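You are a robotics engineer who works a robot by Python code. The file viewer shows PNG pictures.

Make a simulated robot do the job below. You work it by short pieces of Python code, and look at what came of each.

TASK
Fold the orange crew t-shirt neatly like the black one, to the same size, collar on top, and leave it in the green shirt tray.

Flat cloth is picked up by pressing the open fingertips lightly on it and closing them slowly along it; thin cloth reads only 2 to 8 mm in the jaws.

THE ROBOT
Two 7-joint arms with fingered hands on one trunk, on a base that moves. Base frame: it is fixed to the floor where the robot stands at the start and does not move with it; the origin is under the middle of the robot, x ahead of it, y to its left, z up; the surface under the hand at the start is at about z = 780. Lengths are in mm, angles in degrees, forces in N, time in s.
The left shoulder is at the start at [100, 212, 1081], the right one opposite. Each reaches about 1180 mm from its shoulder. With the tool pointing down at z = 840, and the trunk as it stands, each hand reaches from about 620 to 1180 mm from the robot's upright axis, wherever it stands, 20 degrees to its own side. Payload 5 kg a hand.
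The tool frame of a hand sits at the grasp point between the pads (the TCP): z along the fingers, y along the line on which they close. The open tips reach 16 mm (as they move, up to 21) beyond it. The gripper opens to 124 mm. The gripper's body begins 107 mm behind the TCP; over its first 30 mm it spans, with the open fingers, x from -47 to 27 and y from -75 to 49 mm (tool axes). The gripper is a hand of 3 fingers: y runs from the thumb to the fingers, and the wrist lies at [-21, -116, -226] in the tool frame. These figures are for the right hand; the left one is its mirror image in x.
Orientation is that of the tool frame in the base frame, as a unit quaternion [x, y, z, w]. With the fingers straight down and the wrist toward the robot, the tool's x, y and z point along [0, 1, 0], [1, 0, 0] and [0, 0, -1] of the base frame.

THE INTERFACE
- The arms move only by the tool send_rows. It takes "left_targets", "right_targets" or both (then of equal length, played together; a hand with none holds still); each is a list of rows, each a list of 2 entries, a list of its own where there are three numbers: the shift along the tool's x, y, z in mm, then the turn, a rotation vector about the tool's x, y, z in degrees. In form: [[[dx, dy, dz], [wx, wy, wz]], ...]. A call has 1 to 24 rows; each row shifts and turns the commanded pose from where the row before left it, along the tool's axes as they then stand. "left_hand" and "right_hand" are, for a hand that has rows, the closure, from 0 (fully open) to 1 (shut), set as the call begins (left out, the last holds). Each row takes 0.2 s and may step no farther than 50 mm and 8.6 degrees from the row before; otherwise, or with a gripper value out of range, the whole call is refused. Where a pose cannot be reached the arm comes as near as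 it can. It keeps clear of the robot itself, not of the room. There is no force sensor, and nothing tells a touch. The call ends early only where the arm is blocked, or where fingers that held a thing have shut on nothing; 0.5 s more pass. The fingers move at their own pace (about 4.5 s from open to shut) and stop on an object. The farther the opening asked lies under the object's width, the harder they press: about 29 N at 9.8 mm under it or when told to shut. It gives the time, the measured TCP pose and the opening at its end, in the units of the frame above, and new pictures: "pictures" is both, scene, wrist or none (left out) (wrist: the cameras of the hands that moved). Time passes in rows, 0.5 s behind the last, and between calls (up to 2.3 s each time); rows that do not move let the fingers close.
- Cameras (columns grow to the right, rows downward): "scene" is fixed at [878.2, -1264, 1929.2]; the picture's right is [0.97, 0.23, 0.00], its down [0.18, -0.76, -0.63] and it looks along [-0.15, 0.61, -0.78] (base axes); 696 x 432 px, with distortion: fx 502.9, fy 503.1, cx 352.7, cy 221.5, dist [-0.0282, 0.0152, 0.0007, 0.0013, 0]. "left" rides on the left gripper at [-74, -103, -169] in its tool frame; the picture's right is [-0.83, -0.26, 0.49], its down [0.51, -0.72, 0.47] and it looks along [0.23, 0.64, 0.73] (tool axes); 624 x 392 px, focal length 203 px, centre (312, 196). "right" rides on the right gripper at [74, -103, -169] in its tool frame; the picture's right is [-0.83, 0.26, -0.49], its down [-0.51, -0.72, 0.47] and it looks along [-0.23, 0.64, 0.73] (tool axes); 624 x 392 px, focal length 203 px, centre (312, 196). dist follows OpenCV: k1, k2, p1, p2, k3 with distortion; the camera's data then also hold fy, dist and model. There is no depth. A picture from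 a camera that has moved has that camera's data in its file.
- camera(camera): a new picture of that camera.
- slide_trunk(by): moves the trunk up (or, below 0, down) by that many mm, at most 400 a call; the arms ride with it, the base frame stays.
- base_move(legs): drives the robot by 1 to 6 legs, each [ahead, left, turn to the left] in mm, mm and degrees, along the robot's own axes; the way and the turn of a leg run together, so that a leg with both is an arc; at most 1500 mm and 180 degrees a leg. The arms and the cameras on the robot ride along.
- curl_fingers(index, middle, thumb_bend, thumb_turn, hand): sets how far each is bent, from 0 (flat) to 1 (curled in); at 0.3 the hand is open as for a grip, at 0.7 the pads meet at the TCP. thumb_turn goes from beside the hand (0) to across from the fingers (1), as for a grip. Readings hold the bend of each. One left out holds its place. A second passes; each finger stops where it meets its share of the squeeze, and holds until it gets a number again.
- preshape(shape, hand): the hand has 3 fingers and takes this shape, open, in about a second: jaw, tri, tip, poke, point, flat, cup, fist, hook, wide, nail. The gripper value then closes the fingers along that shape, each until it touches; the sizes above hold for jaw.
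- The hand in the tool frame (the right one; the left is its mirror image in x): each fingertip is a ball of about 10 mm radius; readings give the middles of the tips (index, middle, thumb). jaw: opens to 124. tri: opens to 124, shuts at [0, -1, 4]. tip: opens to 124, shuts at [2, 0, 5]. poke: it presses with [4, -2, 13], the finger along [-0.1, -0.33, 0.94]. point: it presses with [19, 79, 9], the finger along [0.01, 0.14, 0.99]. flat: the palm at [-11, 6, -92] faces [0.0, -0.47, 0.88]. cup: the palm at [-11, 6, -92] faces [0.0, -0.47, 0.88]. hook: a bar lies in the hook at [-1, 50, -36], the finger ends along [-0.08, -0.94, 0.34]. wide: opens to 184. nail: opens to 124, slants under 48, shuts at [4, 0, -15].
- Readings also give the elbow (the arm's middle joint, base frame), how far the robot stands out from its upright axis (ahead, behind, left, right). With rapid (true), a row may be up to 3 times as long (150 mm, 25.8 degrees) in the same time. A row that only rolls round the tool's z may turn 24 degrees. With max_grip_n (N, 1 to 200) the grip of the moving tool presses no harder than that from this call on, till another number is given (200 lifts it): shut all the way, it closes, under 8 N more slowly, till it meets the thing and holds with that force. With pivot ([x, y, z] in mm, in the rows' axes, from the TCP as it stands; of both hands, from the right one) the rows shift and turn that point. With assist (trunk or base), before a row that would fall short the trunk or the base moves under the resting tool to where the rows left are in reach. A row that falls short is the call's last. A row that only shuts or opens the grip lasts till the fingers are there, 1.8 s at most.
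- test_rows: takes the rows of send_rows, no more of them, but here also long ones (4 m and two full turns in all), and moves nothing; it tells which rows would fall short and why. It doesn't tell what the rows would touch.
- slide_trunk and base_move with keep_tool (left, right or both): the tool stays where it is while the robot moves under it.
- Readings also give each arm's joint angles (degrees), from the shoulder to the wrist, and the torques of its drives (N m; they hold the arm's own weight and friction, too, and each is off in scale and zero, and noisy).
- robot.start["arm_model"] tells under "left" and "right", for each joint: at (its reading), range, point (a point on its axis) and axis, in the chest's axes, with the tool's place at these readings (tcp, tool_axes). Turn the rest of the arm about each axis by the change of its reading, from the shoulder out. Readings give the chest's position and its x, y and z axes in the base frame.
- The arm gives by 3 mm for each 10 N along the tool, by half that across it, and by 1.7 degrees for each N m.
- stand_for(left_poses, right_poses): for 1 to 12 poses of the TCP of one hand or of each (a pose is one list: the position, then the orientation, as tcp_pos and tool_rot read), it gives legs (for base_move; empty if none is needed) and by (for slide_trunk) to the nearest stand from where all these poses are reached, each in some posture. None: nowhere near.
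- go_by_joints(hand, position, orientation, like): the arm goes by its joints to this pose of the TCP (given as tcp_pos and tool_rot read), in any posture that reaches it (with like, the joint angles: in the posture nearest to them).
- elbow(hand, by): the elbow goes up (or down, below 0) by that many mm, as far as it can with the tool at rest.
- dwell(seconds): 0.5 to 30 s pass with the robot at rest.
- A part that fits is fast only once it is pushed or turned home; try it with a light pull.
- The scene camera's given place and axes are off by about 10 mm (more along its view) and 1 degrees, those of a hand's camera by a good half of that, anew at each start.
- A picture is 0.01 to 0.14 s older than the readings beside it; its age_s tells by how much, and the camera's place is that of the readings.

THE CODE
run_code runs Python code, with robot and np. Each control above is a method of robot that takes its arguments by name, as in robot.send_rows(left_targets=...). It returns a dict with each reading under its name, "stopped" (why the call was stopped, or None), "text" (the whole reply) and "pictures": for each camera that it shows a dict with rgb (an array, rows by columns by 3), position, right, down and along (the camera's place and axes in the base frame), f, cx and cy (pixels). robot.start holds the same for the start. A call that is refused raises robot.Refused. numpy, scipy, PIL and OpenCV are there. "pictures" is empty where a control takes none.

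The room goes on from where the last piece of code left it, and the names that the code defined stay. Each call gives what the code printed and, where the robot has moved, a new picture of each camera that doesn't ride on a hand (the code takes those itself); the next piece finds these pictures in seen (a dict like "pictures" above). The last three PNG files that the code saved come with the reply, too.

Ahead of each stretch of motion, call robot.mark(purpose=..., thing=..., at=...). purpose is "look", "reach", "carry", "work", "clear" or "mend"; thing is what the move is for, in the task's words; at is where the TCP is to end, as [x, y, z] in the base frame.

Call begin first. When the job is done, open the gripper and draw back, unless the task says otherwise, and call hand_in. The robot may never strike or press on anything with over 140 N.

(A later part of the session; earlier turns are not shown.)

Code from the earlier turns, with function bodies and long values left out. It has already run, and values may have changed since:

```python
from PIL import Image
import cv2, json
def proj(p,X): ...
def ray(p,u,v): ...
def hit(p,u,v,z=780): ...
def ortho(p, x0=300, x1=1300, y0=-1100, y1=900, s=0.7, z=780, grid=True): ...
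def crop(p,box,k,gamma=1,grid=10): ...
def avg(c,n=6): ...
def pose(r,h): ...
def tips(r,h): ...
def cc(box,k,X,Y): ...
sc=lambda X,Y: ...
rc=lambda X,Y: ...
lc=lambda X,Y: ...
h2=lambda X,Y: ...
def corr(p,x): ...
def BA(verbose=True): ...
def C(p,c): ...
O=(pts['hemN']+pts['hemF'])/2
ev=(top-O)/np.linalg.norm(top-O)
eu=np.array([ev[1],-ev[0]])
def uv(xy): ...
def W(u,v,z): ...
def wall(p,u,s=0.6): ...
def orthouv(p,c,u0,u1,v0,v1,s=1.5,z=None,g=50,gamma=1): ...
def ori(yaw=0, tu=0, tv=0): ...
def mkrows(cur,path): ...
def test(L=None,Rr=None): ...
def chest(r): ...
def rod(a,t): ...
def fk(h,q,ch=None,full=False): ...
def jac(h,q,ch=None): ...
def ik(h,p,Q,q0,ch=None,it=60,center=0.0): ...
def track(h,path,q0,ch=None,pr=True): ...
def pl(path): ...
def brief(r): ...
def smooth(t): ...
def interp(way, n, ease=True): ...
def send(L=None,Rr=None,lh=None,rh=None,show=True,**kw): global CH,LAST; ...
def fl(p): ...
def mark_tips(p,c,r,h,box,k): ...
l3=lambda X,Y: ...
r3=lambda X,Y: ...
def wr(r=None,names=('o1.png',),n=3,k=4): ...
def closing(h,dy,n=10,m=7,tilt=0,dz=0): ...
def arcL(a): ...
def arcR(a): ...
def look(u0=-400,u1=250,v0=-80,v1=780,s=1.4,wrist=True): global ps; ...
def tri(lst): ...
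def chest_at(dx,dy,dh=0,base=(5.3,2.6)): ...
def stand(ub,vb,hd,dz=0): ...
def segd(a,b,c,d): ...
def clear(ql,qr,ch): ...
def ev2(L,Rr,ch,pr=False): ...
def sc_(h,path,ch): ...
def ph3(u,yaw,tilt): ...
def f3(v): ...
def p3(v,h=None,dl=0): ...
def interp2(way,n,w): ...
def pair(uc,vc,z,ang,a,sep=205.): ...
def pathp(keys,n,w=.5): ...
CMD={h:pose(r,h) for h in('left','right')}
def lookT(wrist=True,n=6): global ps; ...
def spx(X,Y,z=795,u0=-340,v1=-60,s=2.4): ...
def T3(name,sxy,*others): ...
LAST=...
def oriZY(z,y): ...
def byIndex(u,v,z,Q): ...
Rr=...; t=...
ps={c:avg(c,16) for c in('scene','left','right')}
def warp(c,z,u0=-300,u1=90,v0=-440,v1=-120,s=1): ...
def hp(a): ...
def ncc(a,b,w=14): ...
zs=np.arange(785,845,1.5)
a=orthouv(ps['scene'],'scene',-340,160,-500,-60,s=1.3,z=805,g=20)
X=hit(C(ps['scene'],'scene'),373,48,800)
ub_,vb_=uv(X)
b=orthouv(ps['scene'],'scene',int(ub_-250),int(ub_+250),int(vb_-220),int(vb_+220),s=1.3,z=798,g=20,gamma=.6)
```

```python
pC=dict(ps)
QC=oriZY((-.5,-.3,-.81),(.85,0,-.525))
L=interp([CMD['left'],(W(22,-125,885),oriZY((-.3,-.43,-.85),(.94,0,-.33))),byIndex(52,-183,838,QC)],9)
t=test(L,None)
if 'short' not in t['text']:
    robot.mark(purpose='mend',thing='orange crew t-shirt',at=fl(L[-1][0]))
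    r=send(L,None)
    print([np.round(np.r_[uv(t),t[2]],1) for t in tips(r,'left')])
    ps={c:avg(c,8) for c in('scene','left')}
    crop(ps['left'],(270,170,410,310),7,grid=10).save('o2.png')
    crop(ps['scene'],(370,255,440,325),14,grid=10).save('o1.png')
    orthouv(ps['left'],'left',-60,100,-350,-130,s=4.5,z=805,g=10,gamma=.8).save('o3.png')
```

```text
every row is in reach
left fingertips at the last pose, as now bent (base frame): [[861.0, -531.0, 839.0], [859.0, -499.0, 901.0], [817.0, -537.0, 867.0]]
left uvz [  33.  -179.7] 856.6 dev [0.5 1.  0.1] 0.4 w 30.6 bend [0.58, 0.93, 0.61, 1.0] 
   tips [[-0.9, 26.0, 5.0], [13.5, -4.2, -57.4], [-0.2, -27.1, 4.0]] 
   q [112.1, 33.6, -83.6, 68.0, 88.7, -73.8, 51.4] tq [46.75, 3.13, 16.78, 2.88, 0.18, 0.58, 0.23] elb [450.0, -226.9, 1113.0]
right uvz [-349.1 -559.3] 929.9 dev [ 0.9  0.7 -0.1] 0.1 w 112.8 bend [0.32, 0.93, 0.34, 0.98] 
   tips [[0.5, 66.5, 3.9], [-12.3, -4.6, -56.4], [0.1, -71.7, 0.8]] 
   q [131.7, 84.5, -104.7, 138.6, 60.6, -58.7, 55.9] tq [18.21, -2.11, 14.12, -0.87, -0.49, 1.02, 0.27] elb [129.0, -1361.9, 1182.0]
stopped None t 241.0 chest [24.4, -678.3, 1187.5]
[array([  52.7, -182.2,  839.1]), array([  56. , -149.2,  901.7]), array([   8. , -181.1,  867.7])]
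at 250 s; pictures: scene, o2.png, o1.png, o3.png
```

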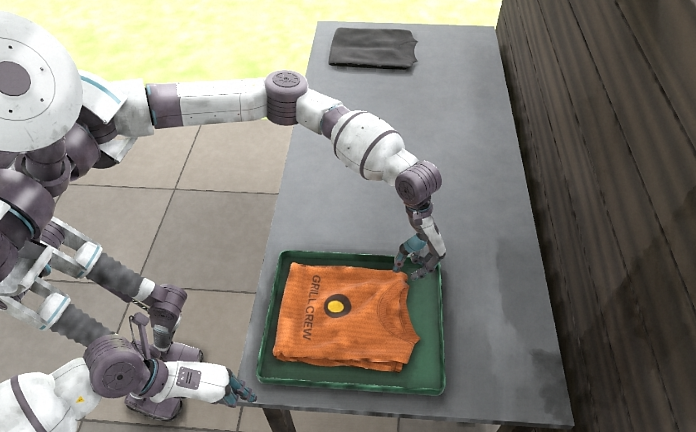

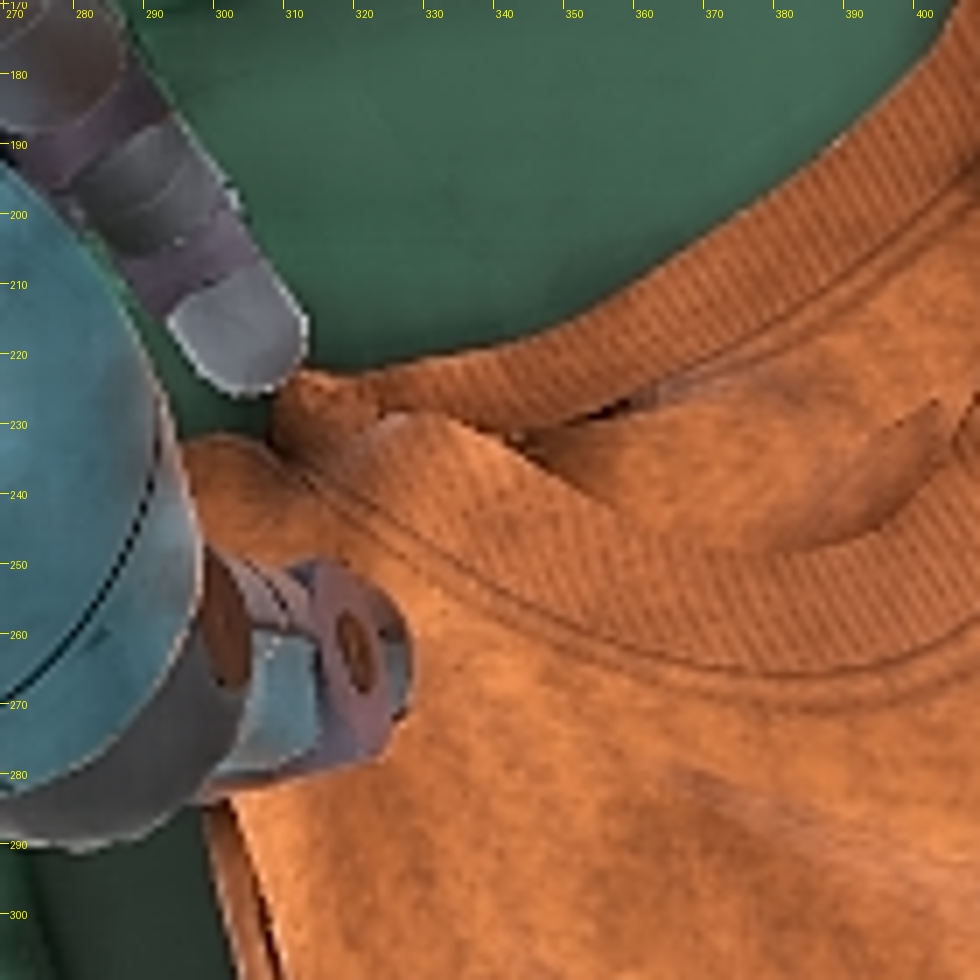

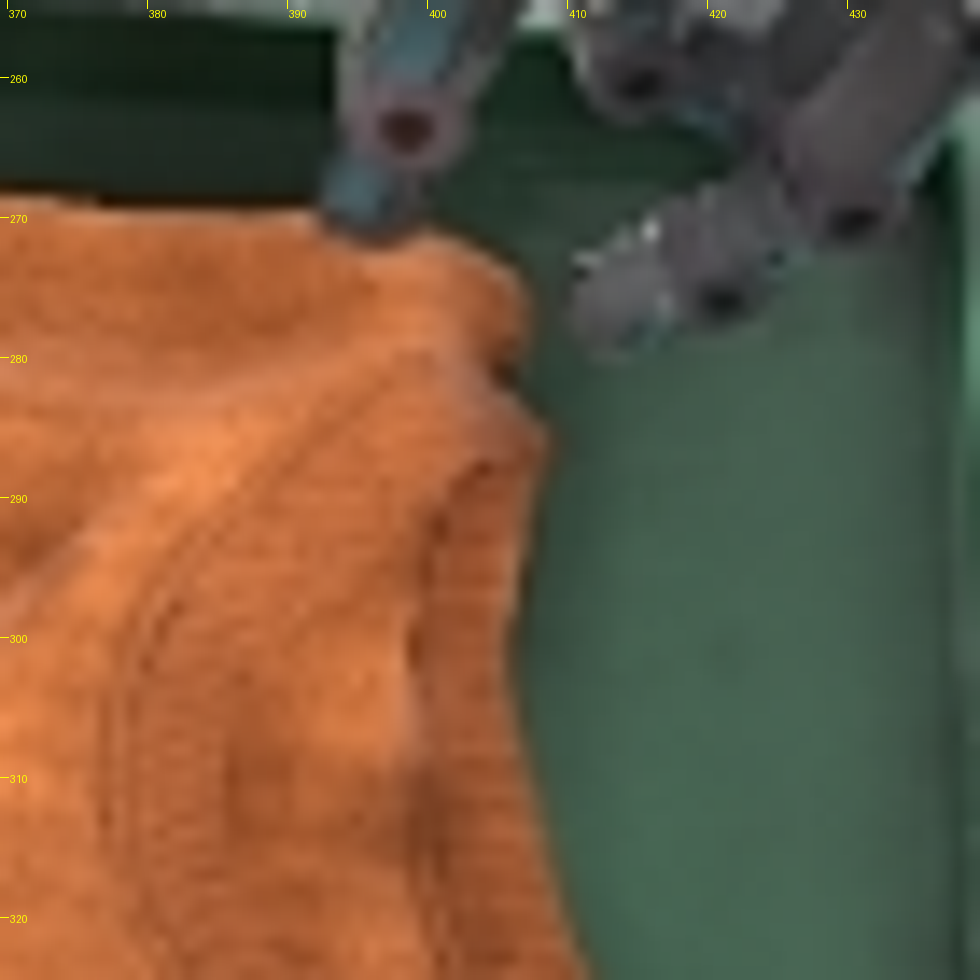

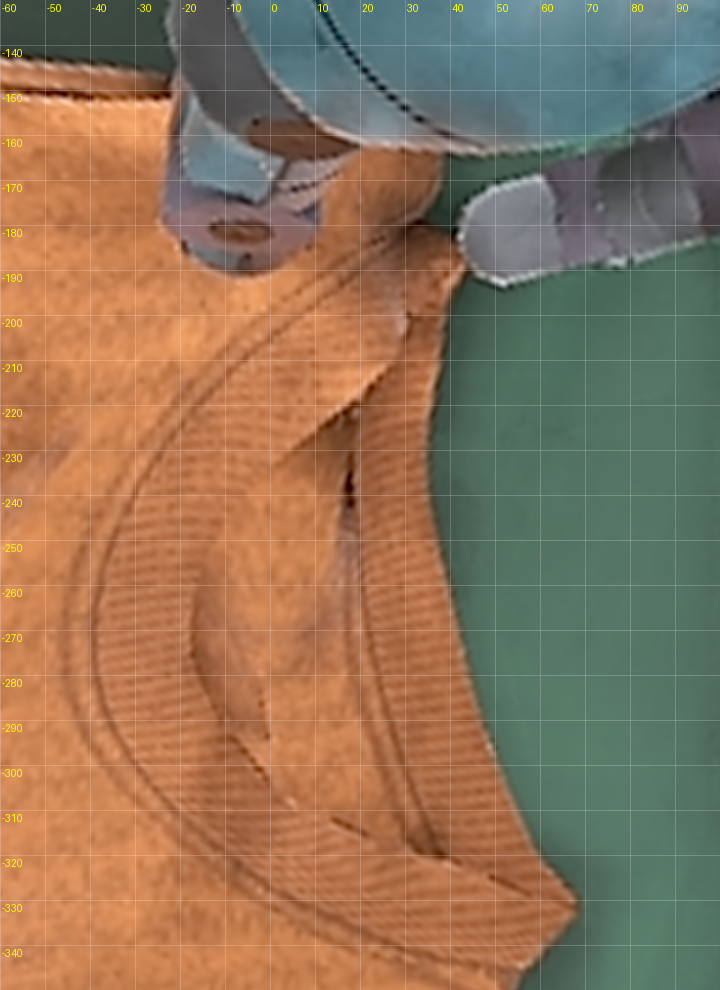

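```python
QD=oriZY((-.41,-.24,-.88),(.906,0,-.423))
TIPI=np.array([0.,59.5,5.2])
L=interp([CMD['left'],byIndex(42,-191,842,QD)],11)
L+=interp([L[-1],byIndex(39.5,-192,818,QD),byIndex(38,-192,798.5,QD)],6)
t=test(L,None)
if 'short' not in t['text']:
    robot.mark(purpose='mend',thing='orange crew t-shirt',at=fl(L[-1][0]))
    r=send(L,None,lh=.2)
    print([np.round(np.r_[uv(t),t[2]],1) for t in tips(r,'left')])
    ps={c:avg(c,5) for c in('scene','left')}
    crop(ps['left'],(260,150,400,290),7,grid=10).save('o2.png')
    crop(ps['scene'],(350,235,450,325),10,grid=10).save('o1.png')
```

```text
every row is in reach
left fingertips at the last pose, as now bent (base frame): [[819.0, -548.0, 813.0], [811.0, -520.0, 877.0], [771.0, -554.0, 836.0]]
left uvz [ -12.  -190.3] 831.0 dev [1.8 0.4 2.8] 0.8 w 102.0 bend [0.38, 0.93, 0.37, 0.99] 
   tips [[0.5, 58.1, 4.5], [13.5, -4.2, -57.4], [1.2, -60.4, 4.1]] 
   q [112.1, 38.2, -87.9, 82.9, 79.1, -68.3, 61.3] tq [38.74, 3.31, 14.78, 2.72, 0.05, 0.23, 0.28] elb [430.0, -194.9, 1112.0]
right uvz [-349.7 -559.2] 930.1 dev [0.3 0.8 0.1] 0.1 w 112.8 bend [0.32, 0.93, 0.34, 0.98] 
   tips [[0.5, 66.5, 3.9], [-12.3, -4.6, -56.4], [0.1, -71.7, 0.8]] 
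   q [131.8, 84.5, -104.6, 138.6, 60.7, -58.8, 55.8] tq [18.41, -2.58, 14.71, -0.35, -0.56, 0.97, 0.29] elb [129.0, -1361.9, 1182.0]
stopped None t 256.0 chest [23.9, -678.4, 1186.7]
[array([  39.1, -191. ,  803. ]), array([   5.7, -163.2,  880.4]), array([ -68.8, -190.1,  851.9])]
at 262 s; pictures: scene, o2.png, o1.png
```

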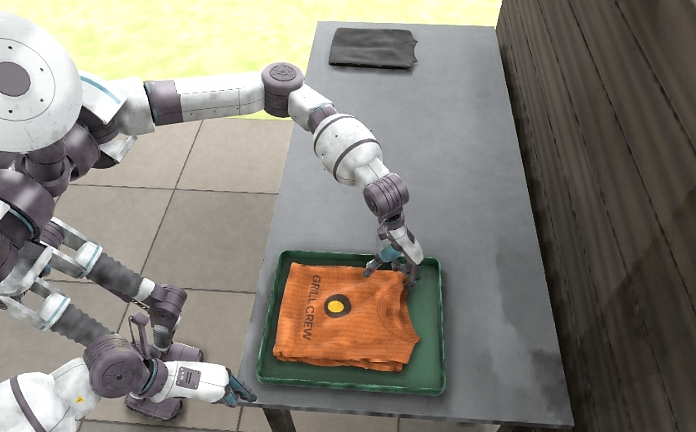

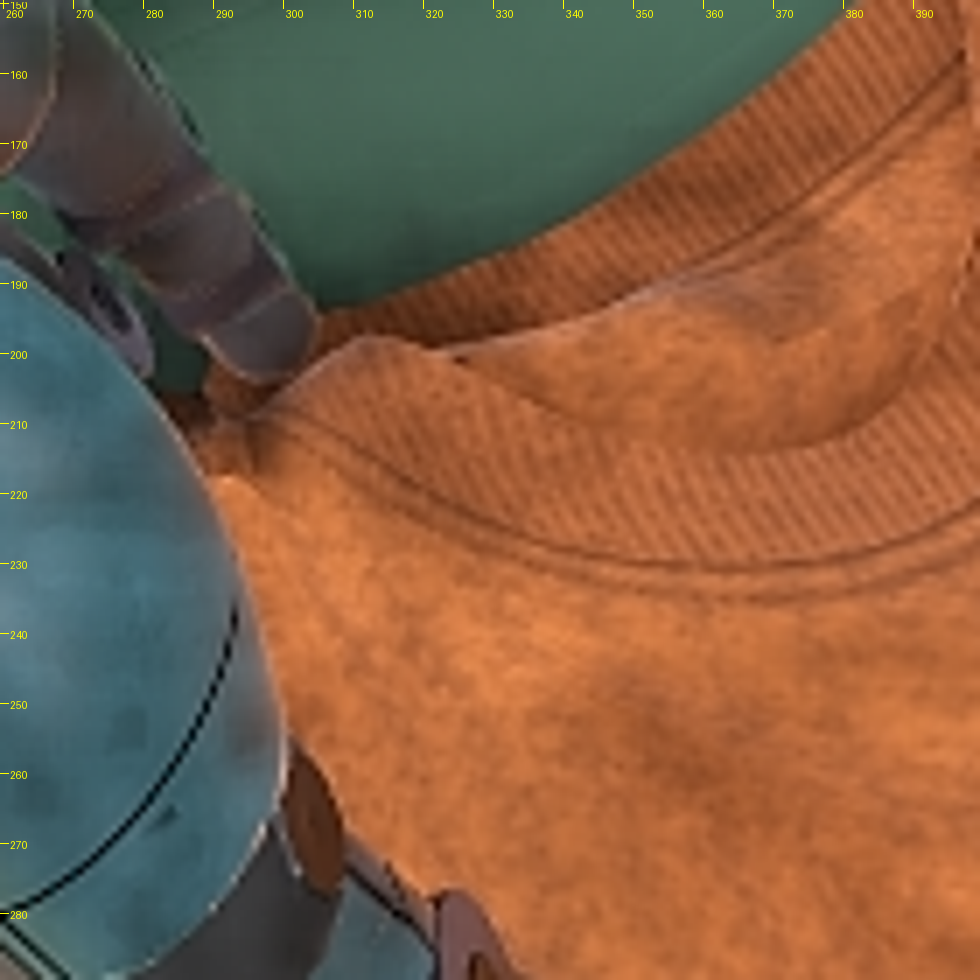

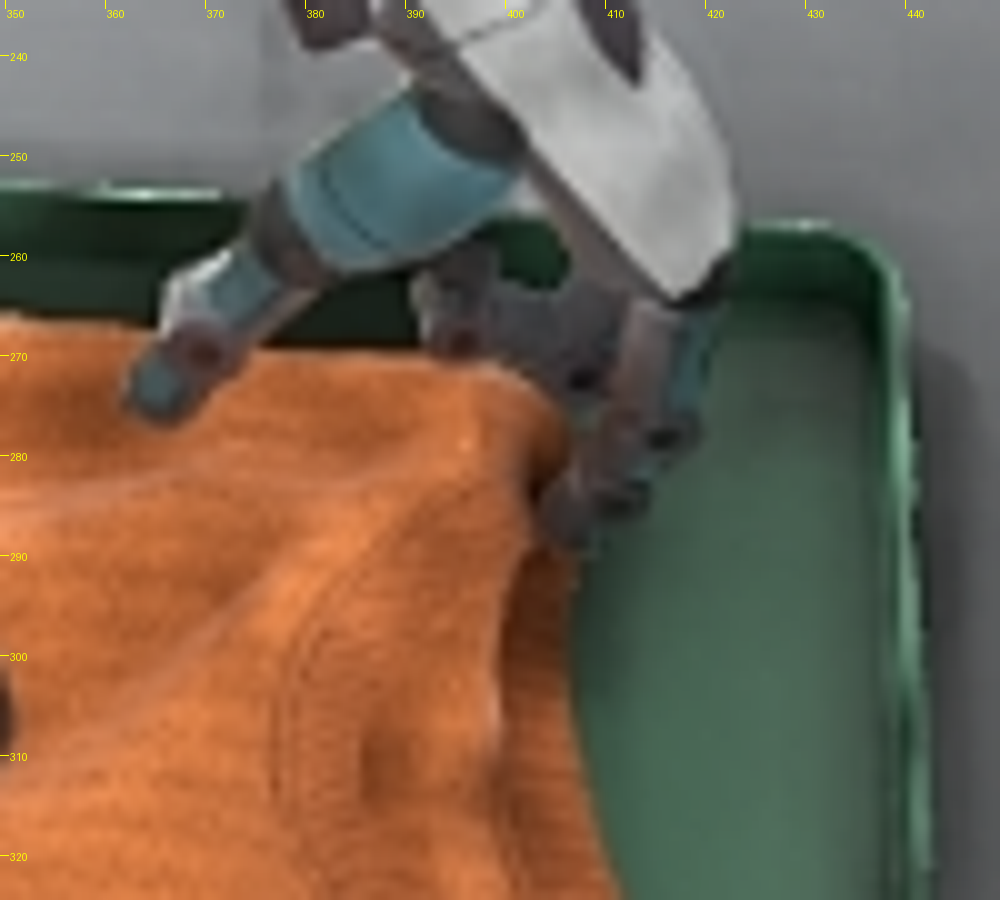

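```python
print(LAST['clock'], np.r_[uv(CMD['left'][0]),CMD['left'][0][2]].round(1))
L=interp([CMD['left'],byIndex(59,-192,799.5,QD)],6)
robot.mark(purpose='mend',thing='orange crew t-shirt',at=fl(L[-1][0]))
r=send(L,None)
print([np.round(np.r_[uv(t),t[2]],1) for t in tips(r,'left')])
ps={c:avg(c,4) for c in('scene','left')}
crop(ps['left'],(260,130,460,310),5,grid=20).save('o2.png')
orthouv(ps['scene'],'scene',-340,160,-500,-60,s=2.4,z=795,g=20).save('o1.png')
```

```text
256.0 [ -13.8 -190.8  828.2]
left uvz [   8.3 -190.2] 830.5 dev [1.1 0.5 1.3] 0.5 w 100.2 bend [0.38, 0.93, 0.37, 0.99] 
   tips [[-0.1, 59.2, 5.4], [13.5, -4.2, -57.4], [1.2, -60.4, 4.1]] 
   q [111.9, 36.4, -87.1, 78.5, 80.1, -68.6, 58.4] tq [41.71, 3.07, 16.63, 1.54, -0.14, 0.25, 0.21] elb [438.1, -208.2, 1110.1]
right uvz [-349.3 -559.3] 930.0 dev [0.7 0.7 0. ] 0.1 w 112.8 bend [0.32, 0.93, 0.34, 0.98] 
   tips [[0.5, 66.5, 3.9], [-12.3, -4.6, -56.4], [0.1, -71.7, 0.8]] 
   q [131.8, 84.5, -104.6, 138.6, 60.7, -58.8, 55.8] tq [18.94, -2.59, 14.78, -0.49, -0.48, 1.0, 0.3] elb [129.0, -1361.9, 1182.0]
stopped None t 263.5 chest [24.4, -678.5, 1186.6]
[array([  59.9, -191.7,  801.1]), array([  26.3, -163.1,  879.8]), array([ -48.4, -190. ,  851.8])]
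at 268 s; pictures: scene, o2.png, o1.png
```

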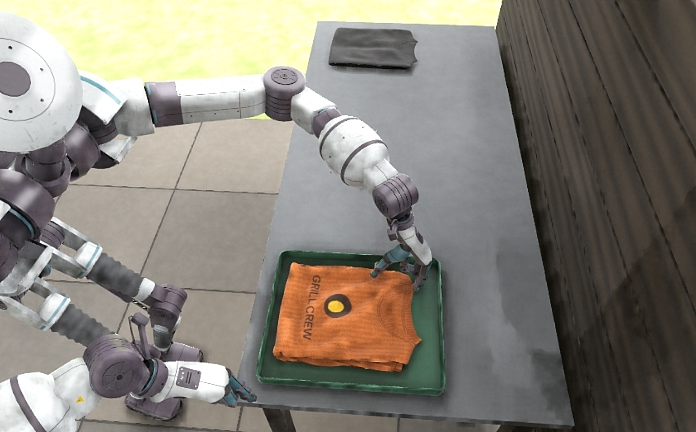

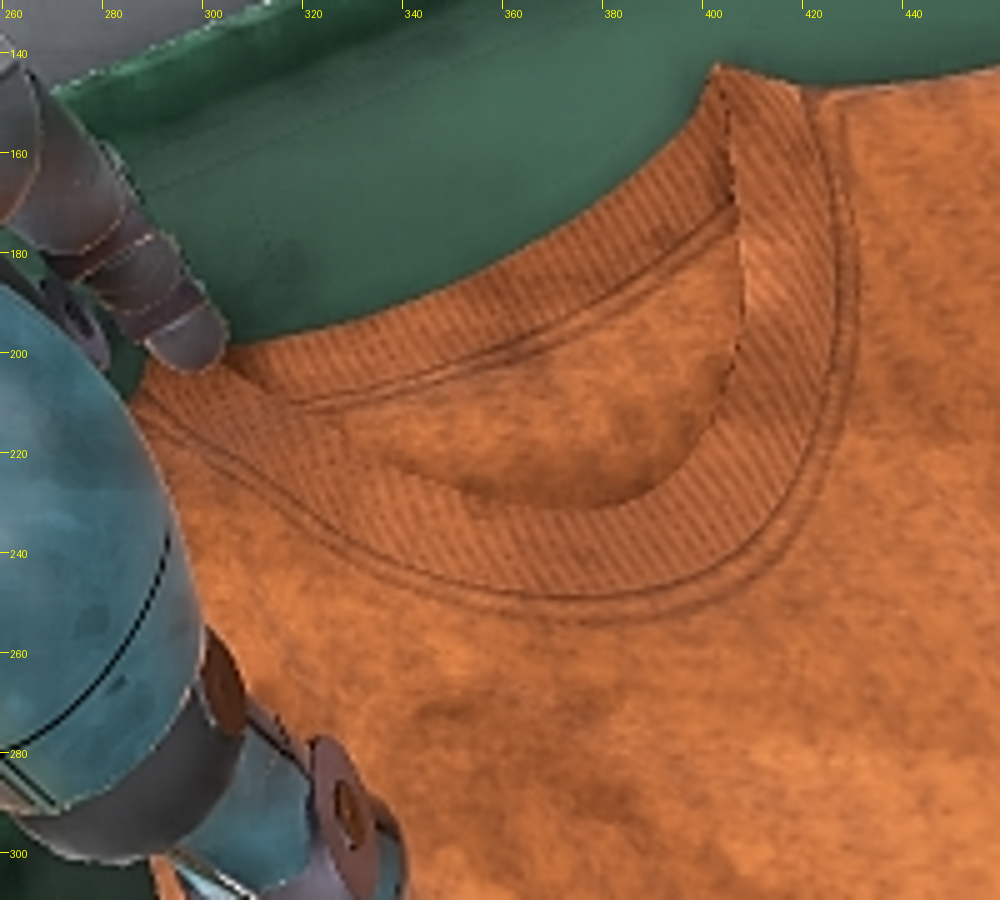

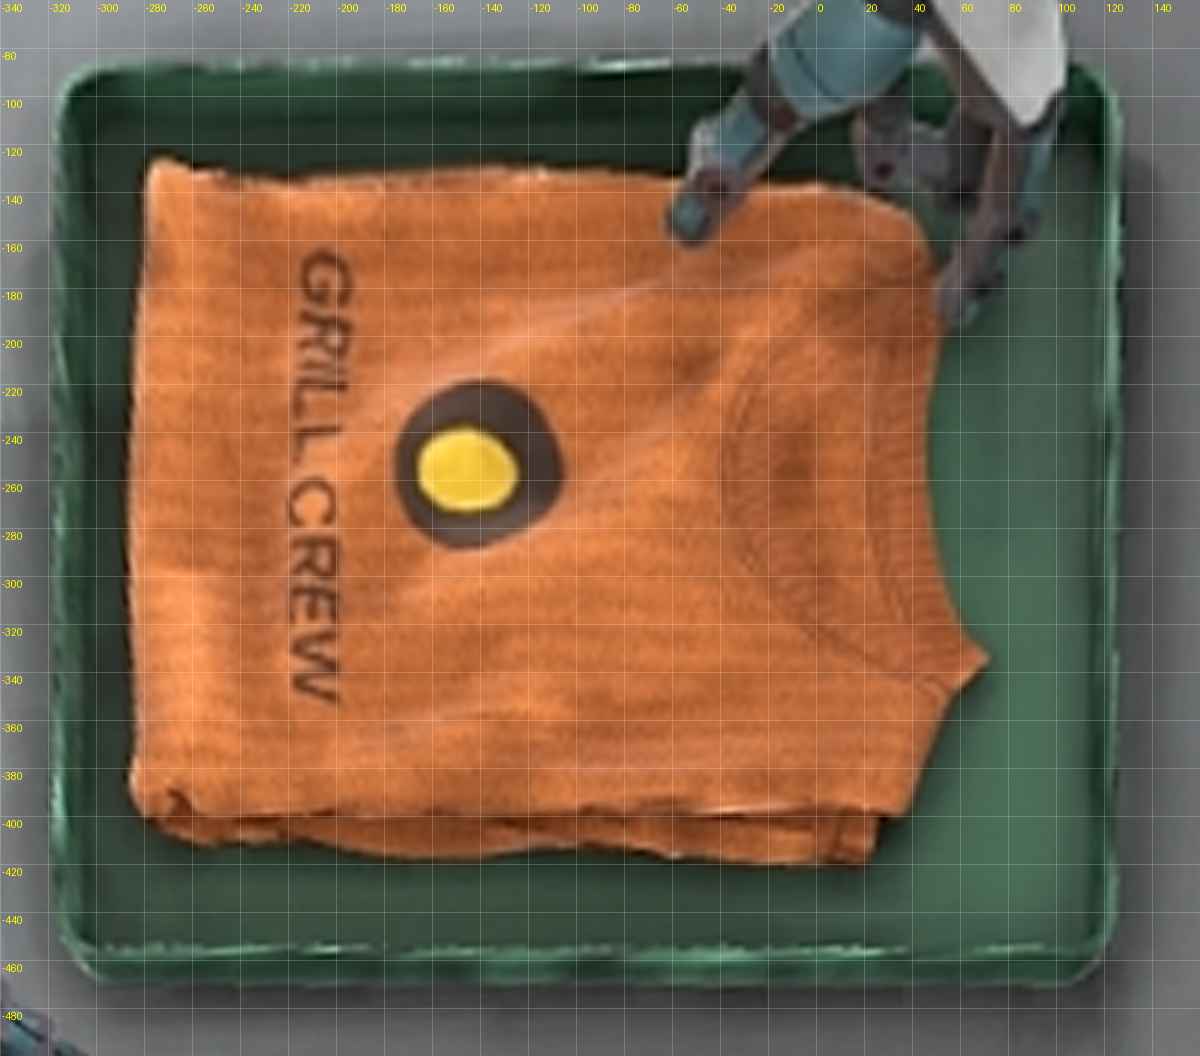

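```python
pD=dict(ps)
L=interp([CMD['left'],byIndex(62,-192,826,QD),byIndex(55,-185,865,QD),(W(-110,-150,935),ori(0,-5,-10))],11)
t=test(L,None)
if 'short' not in t['text']:
    robot.mark(purpose='clear',thing='orange crew t-shirt',at=fl(L[-1][0]))
    r=send(L,None,lh=0.0)
    lookT(n=6)
```

```text
every row is in reach
left fingertips at the last pose, as now bent (base frame): [[754.0, -516.0, 924.0], [693.0, -501.0, 988.0], [637.0, -532.0, 935.0]]
left uvz [-108.5 -148.9] 934.4 dev [ 1.5  1.1 -0.6] 0.4 w 117.8 bend [0.3, 0.93, 0.34, 0.97] 
   tips [[0.3, 70.8, 2.6], [13.5, -4.2, -57.4], [0.4, -71.9, 2.1]] 
   q [118.9, 53.0, -88.8, 115.6, 59.4, -71.6, 79.1] tq [33.99, 1.25, 18.88, 0.93, -0.81, 0.46, 0.25] elb [351.9, -102.9, 1162.9]
right uvz [-349.1 -559.4] 929.9 dev [ 0.9  0.6 -0.1] 0.1 w 112.8 bend [0.32, 0.93, 0.34, 0.98] 
   tips [[0.5, 66.5, 3.9], [-12.3, -4.6, -56.4], [0.1, -71.7, 0.8]] 
   q [131.8, 84.5, -104.6, 138.6, 60.6, -58.7, 55.9] tq [19.01, -2.75, 14.26, -0.32, -0.61, 0.88, 0.29] elb [129.0, -1361.9, 1182.0]
stopped None t 273.2 chest [24.4, -678.4, 1187.1]
at 280 s; pictures: scene, o1.png, o2.png, o3.png
```

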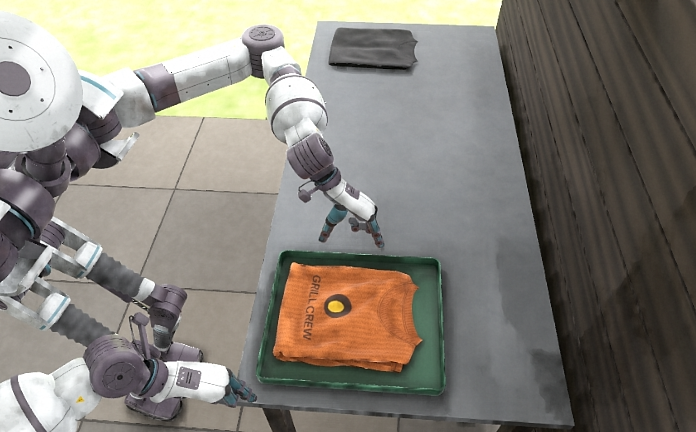

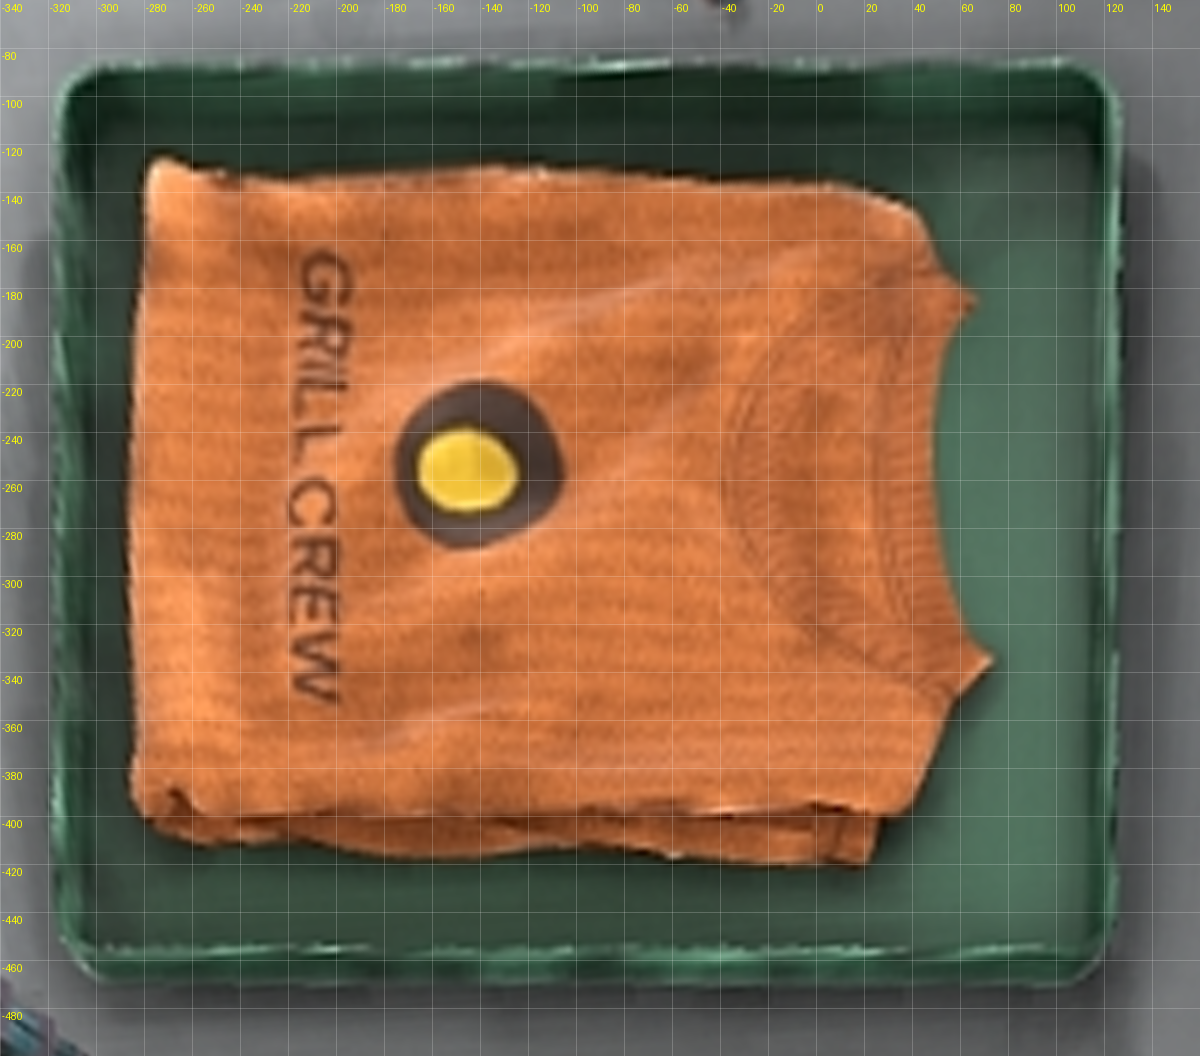

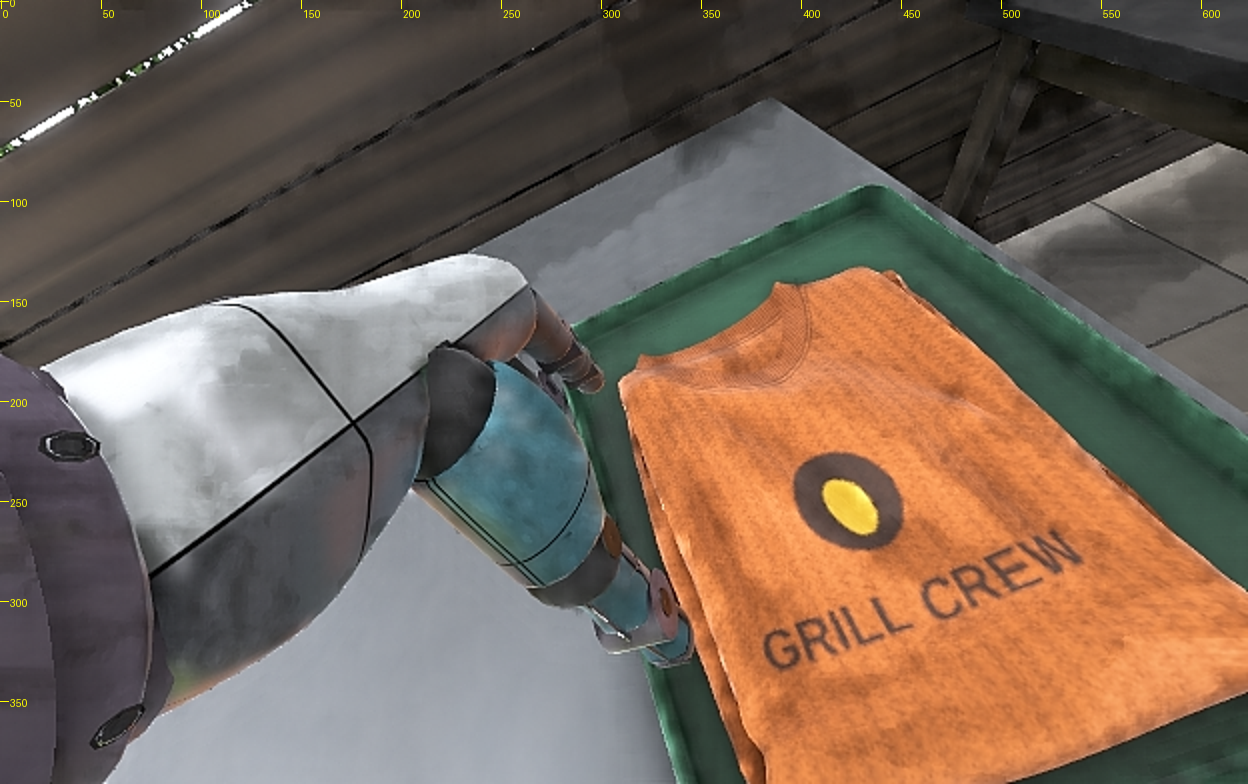

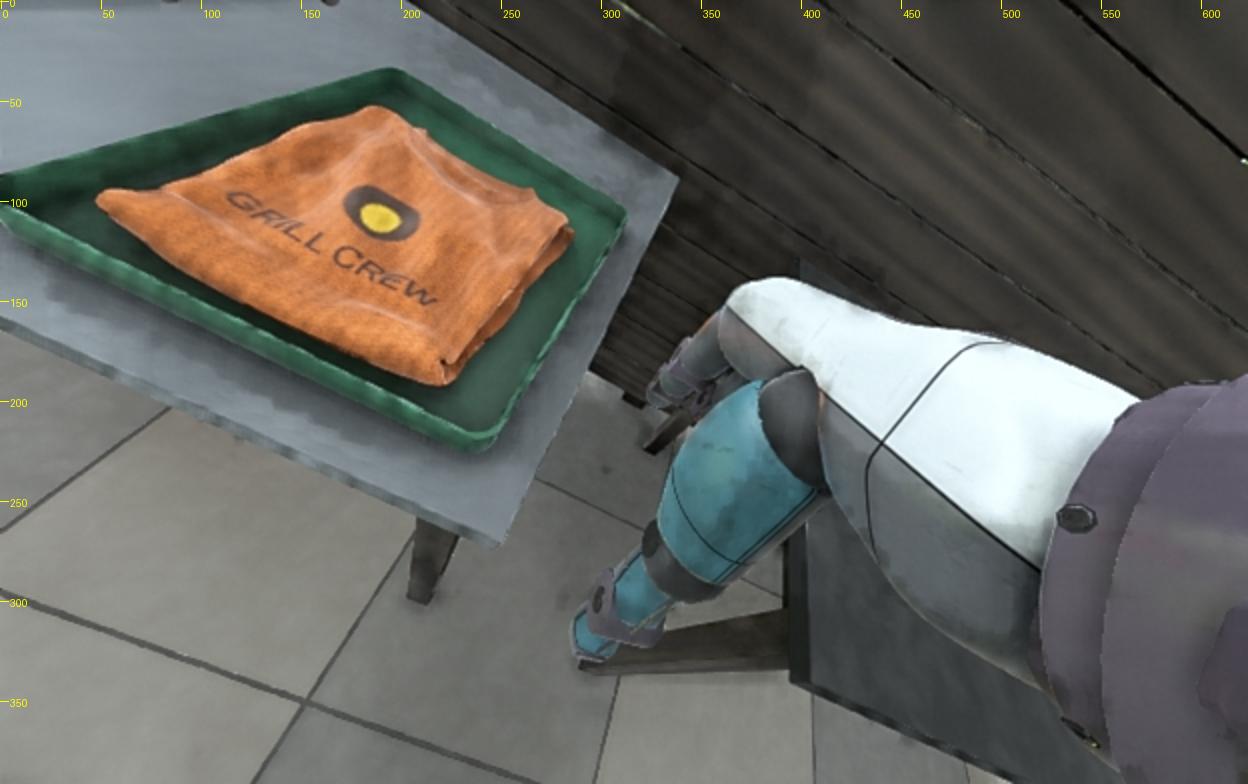

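```python
def warp2(p,c,z,u0=-300,u1=90,v0=-440,v1=-120):
    p=C(p,c); us=u0+np.arange(u1-u0)+.5; vs=v1-np.arange(v1-v0)-.5; U,Vv=np.meshgrid(us,vs)
    X=np.stack([O[0]+U*eu[0]+Vv*ev[0],O[1]+U*eu[1]+Vv*ev[1],np.full_like(U,z)],-1)
    q=proj(p,X).astype(np.float32)-.5; g=p['rgb'].astype(np.float32)
    return cv2.remap(g[...,0]+g[...,1],q[...,0],q[...,1],cv2.INTER_CUBIC)
hp=lambda a: cv2.GaussianBlur(a,(0,0),1.0)-cv2.GaussianBlur(a,(0,0),4)
zs=np.arange(790,850,1.0)
for nm,(pa,pb) in (('D-now',(pD['left'],ps['left'])),('C-now',(pC['left'],ps['left']))):
    S=np.array([ncc(hp(warp2(pa,'left',z)),hp(warp2(pb,'left',z)),9) for z in zs]); H=zs[S.argmax(0)]-788; Qq=S.max(0)
    print(nm,'height over tray floor; u=',list(range(-210,60,20)))
    for v in range(-165,-410,-20):
        print(v,' '.join('%3d'%H[-120-v,u+300] if Qq[-120-v,u+300]>.4 else '  .' for u in range(-210,60,20)))
T3('fold corner +v',(155,162),('right',98,196))
T3('fold corner -v',(140,800),('right',441,378))
T3('hem corner -v',(868,860),('right',573,232),('left',897,272))
T3('collar +v',(976,301),('left',641,355))
T3('collar -v',(992,660),('left',778,282))
orthouv(ps['left'],'left',-300,100,-460,-100,s=2.6,z=803,g=20).save('o2.png')
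s0=robot.start['pictures']['scene']['rgb']; Image.fromarray(np.hstack([s0,ps['scene']['rgb'].astype('uint8')])).save('o1.png')
```

```text
D-now height over tray floor; u= [-210, -190, -170, -150, -130, -110, -90, -70, -50, -30, -10, 10, 30, 50]
-165   .   .   .   .   .   .   .   .  54   .   .   .   .   .
-185   .   .   .   .   .  14  24   .   .   .   .   .   .   .
-205   .   .   .   .   .  22  24   .   .  35   .   .   .   5
-225   .   .   .   .   .  36   .   .   .   .   .   .   .   5
-245   .   .   .  27  34  30  26   .   .   .   .   .   8   6
-265   .   .  24  25  24  24  24   .   .   .   .   .   8   6
-285   .   .  25  25  22  24  24   .   .   .   .   8   7   7
-305   .   .   .  30  24  25   .   .   .  19   .   .   6   7
-325   .   .   .   .   .   .   .   .  14  16  16   .   .   7
-345   .   .   .   .  36   .   .   .   .  61  46  17  15   9
-365   .   .   .   .   .   .  54  61  61  51  42   .  12   9
-385   .   .   .   .  48  45  50  48  60  49   .   .  14  13
-405   .   .   .  42  45  43  48  45  39  48   .   .   .  16
C-now height over tray floor; u= [-210, -190, -170, -150, -130, -110, -90, -70, -50, -30, -10, 10, 30, 50]
-165   .   .   .   .  29   .   .   .   .  34  35  61  25  23
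-185   .   .   .   .   .   .   .  31  31  29   .   .   .   .
-205   .   .   .   .  26  27   .  38  12  11  10   .   .   .
-225   .   .   .  36  37  37   .   .   .   .   .   .  48  14
-245   .   .  36  35   .   .   .   .   .   .   .   .  34  32
-265   .   .  33   .  29  25  25  56   .   .   .   .  25  22
-285   .   .  25  26  27  36  12   .   .   .   .   .  16  14
-305   .   .  26  28  32  36   .   .   .   .   .   .  10   9
-325   .   .   .   .   .   .   .  25  36  35  14   .   .   6
-345   .   .   .   .   .   .   .  23  37  18  16  13  38   8
-365   .   .   .   .  32  32   .  22  21  20  20  19  18  11
-385   .   .   .  32  33  32  34  34   .   .  30  29  28   2
-405   .   .  29  32  33  32  33  34  32   .   .  30  28  26
fold corner +v [-270. -144.] 37 [array([0.2, 0.4]), array([-1.4, -0.6])]
fold corner -v [-277. -409.] 38 [array([-0.6,  2.1]), array([-2.3, -2.3])]
hem corner -v [  19. -422.] 20 [array([-1.1,  0.6]), array([ 0.9, -0.7]), array([-1.8,  1. ])]
collar +v [  66. -185.] 13 [array([-0.2,  0.2]), array([-0.3, -0.2])]
collar -v [  71. -338.] 19 [array([-0.6,  0.5]), array([-0.8, -0.4])]
at 280 s; pictures: o2.png, o1.png
```

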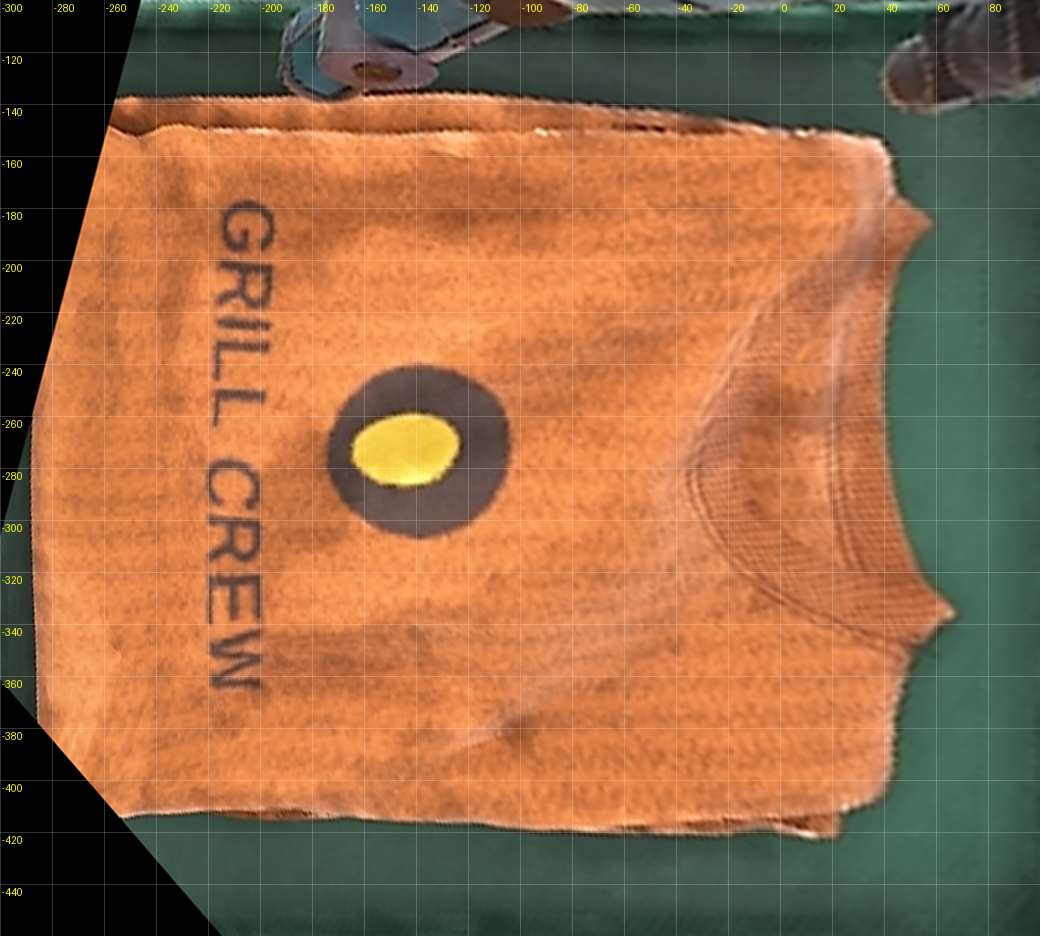

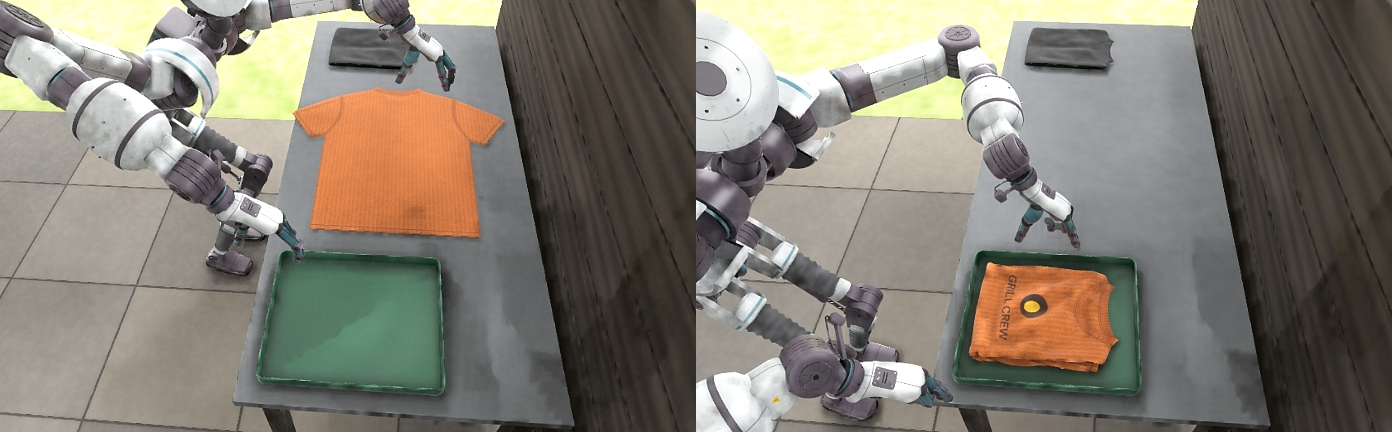

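```python
for (u_,v_,z_) in ((-300,90,945),(-250,80,945),(-210,40,945)):
    L=interp([CMD['left'],(W(u_,v_,z_),ori(0,0,-8))],10)
    t=test(L,None)
    if 'short' not in t['text']:
        robot.mark(purpose='clear',thing='orange crew t-shirt',at=fl(L[-1][0]))
        r=send(L,None,lh=0.0)
        lookT(wrist=False,n=4)
        break
```

```text
every row is in reach
left fingertips at the last pose, as now bent (base frame): [[542.0, -305.0, 941.0], [464.0, -295.0, 998.0], [400.0, -326.0, 942.0]]
left uvz [-299.    91.2] 943.3 dev [ 1.   1.2 -1.7] 0.3 w 117.8 bend [0.3, 0.93, 0.34, 0.97] 
   tips [[0.3, 70.8, 2.6], [13.5, -4.2, -57.4], [0.4, -71.9, 2.1]] 
   q [114.9, 96.6, -86.0, 143.1, 59.6, -62.0, 65.2] tq [11.4, 4.27, 14.78, 0.76, -0.66, 0.68, 0.29] elb [15.9, 13.0, 1180.9]
right uvz [-349.  -559.4] 929.7 dev [ 1.   0.6 -0.3] 0.1 w 112.8 bend [0.32, 0.93, 0.34, 0.98] 
   tips [[0.5, 66.5, 3.9], [-12.3, -4.6, -56.4], [0.1, -71.7, 0.8]] 
   q [131.8, 84.5, -104.6, 138.6, 60.7, -58.8, 55.8] tq [18.98, -2.82, 14.59, -0.29, -0.66, 0.91, 0.24] elb [129.0, -1361.9, 1182.0]
stopped None t 284.8 chest [24.7, -678.6, 1186.4]
at 287 s; pictures: scene, o1.png
```

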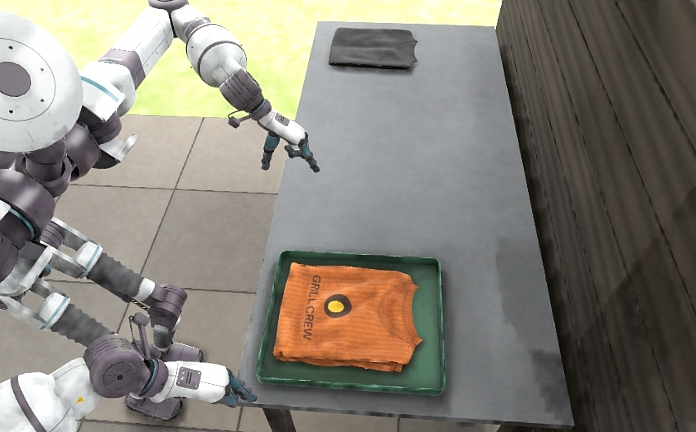

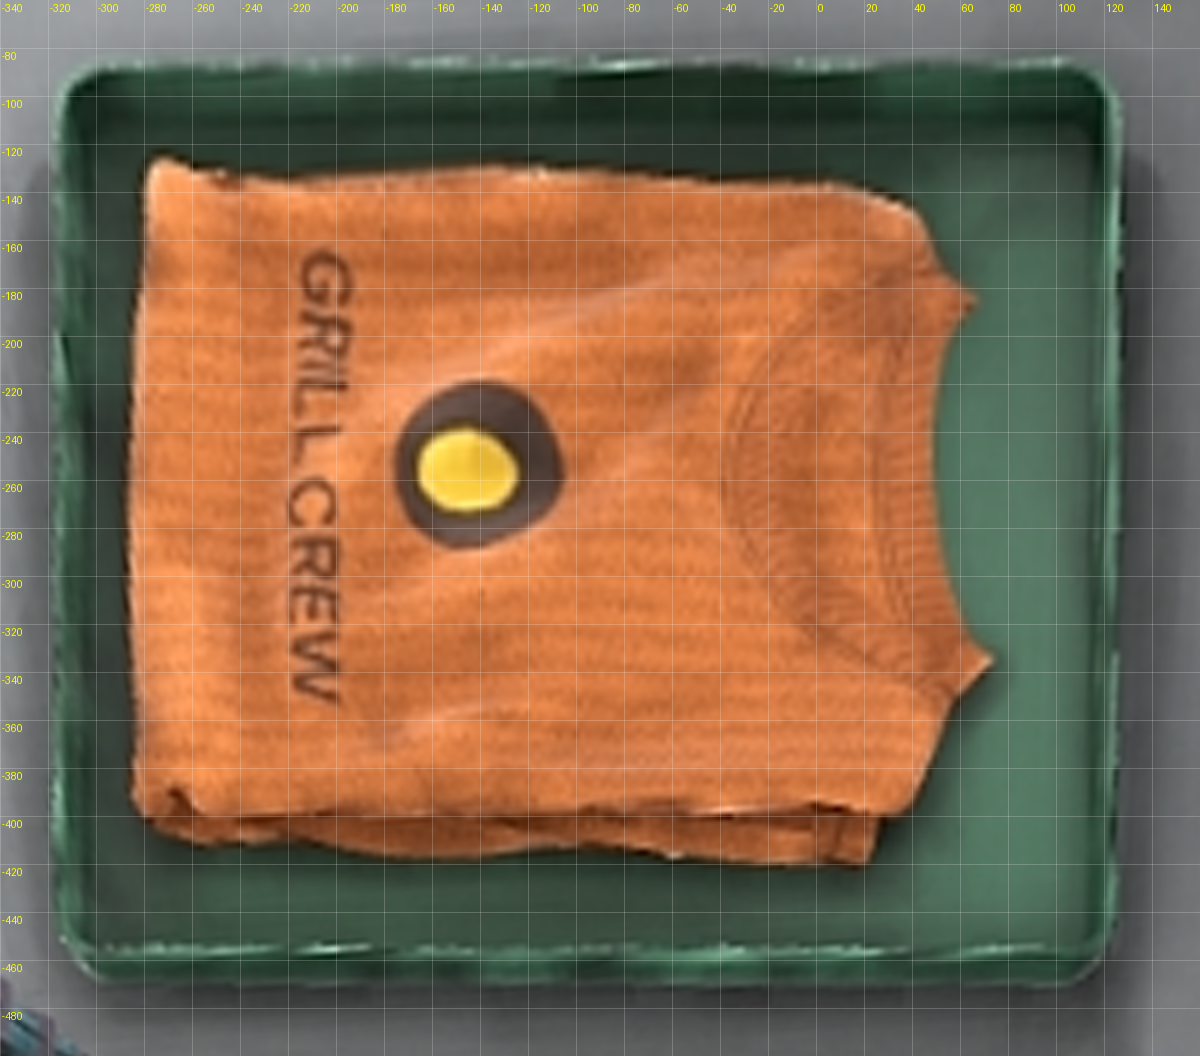

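Request:
hand_in()

```text
Handed in.
```

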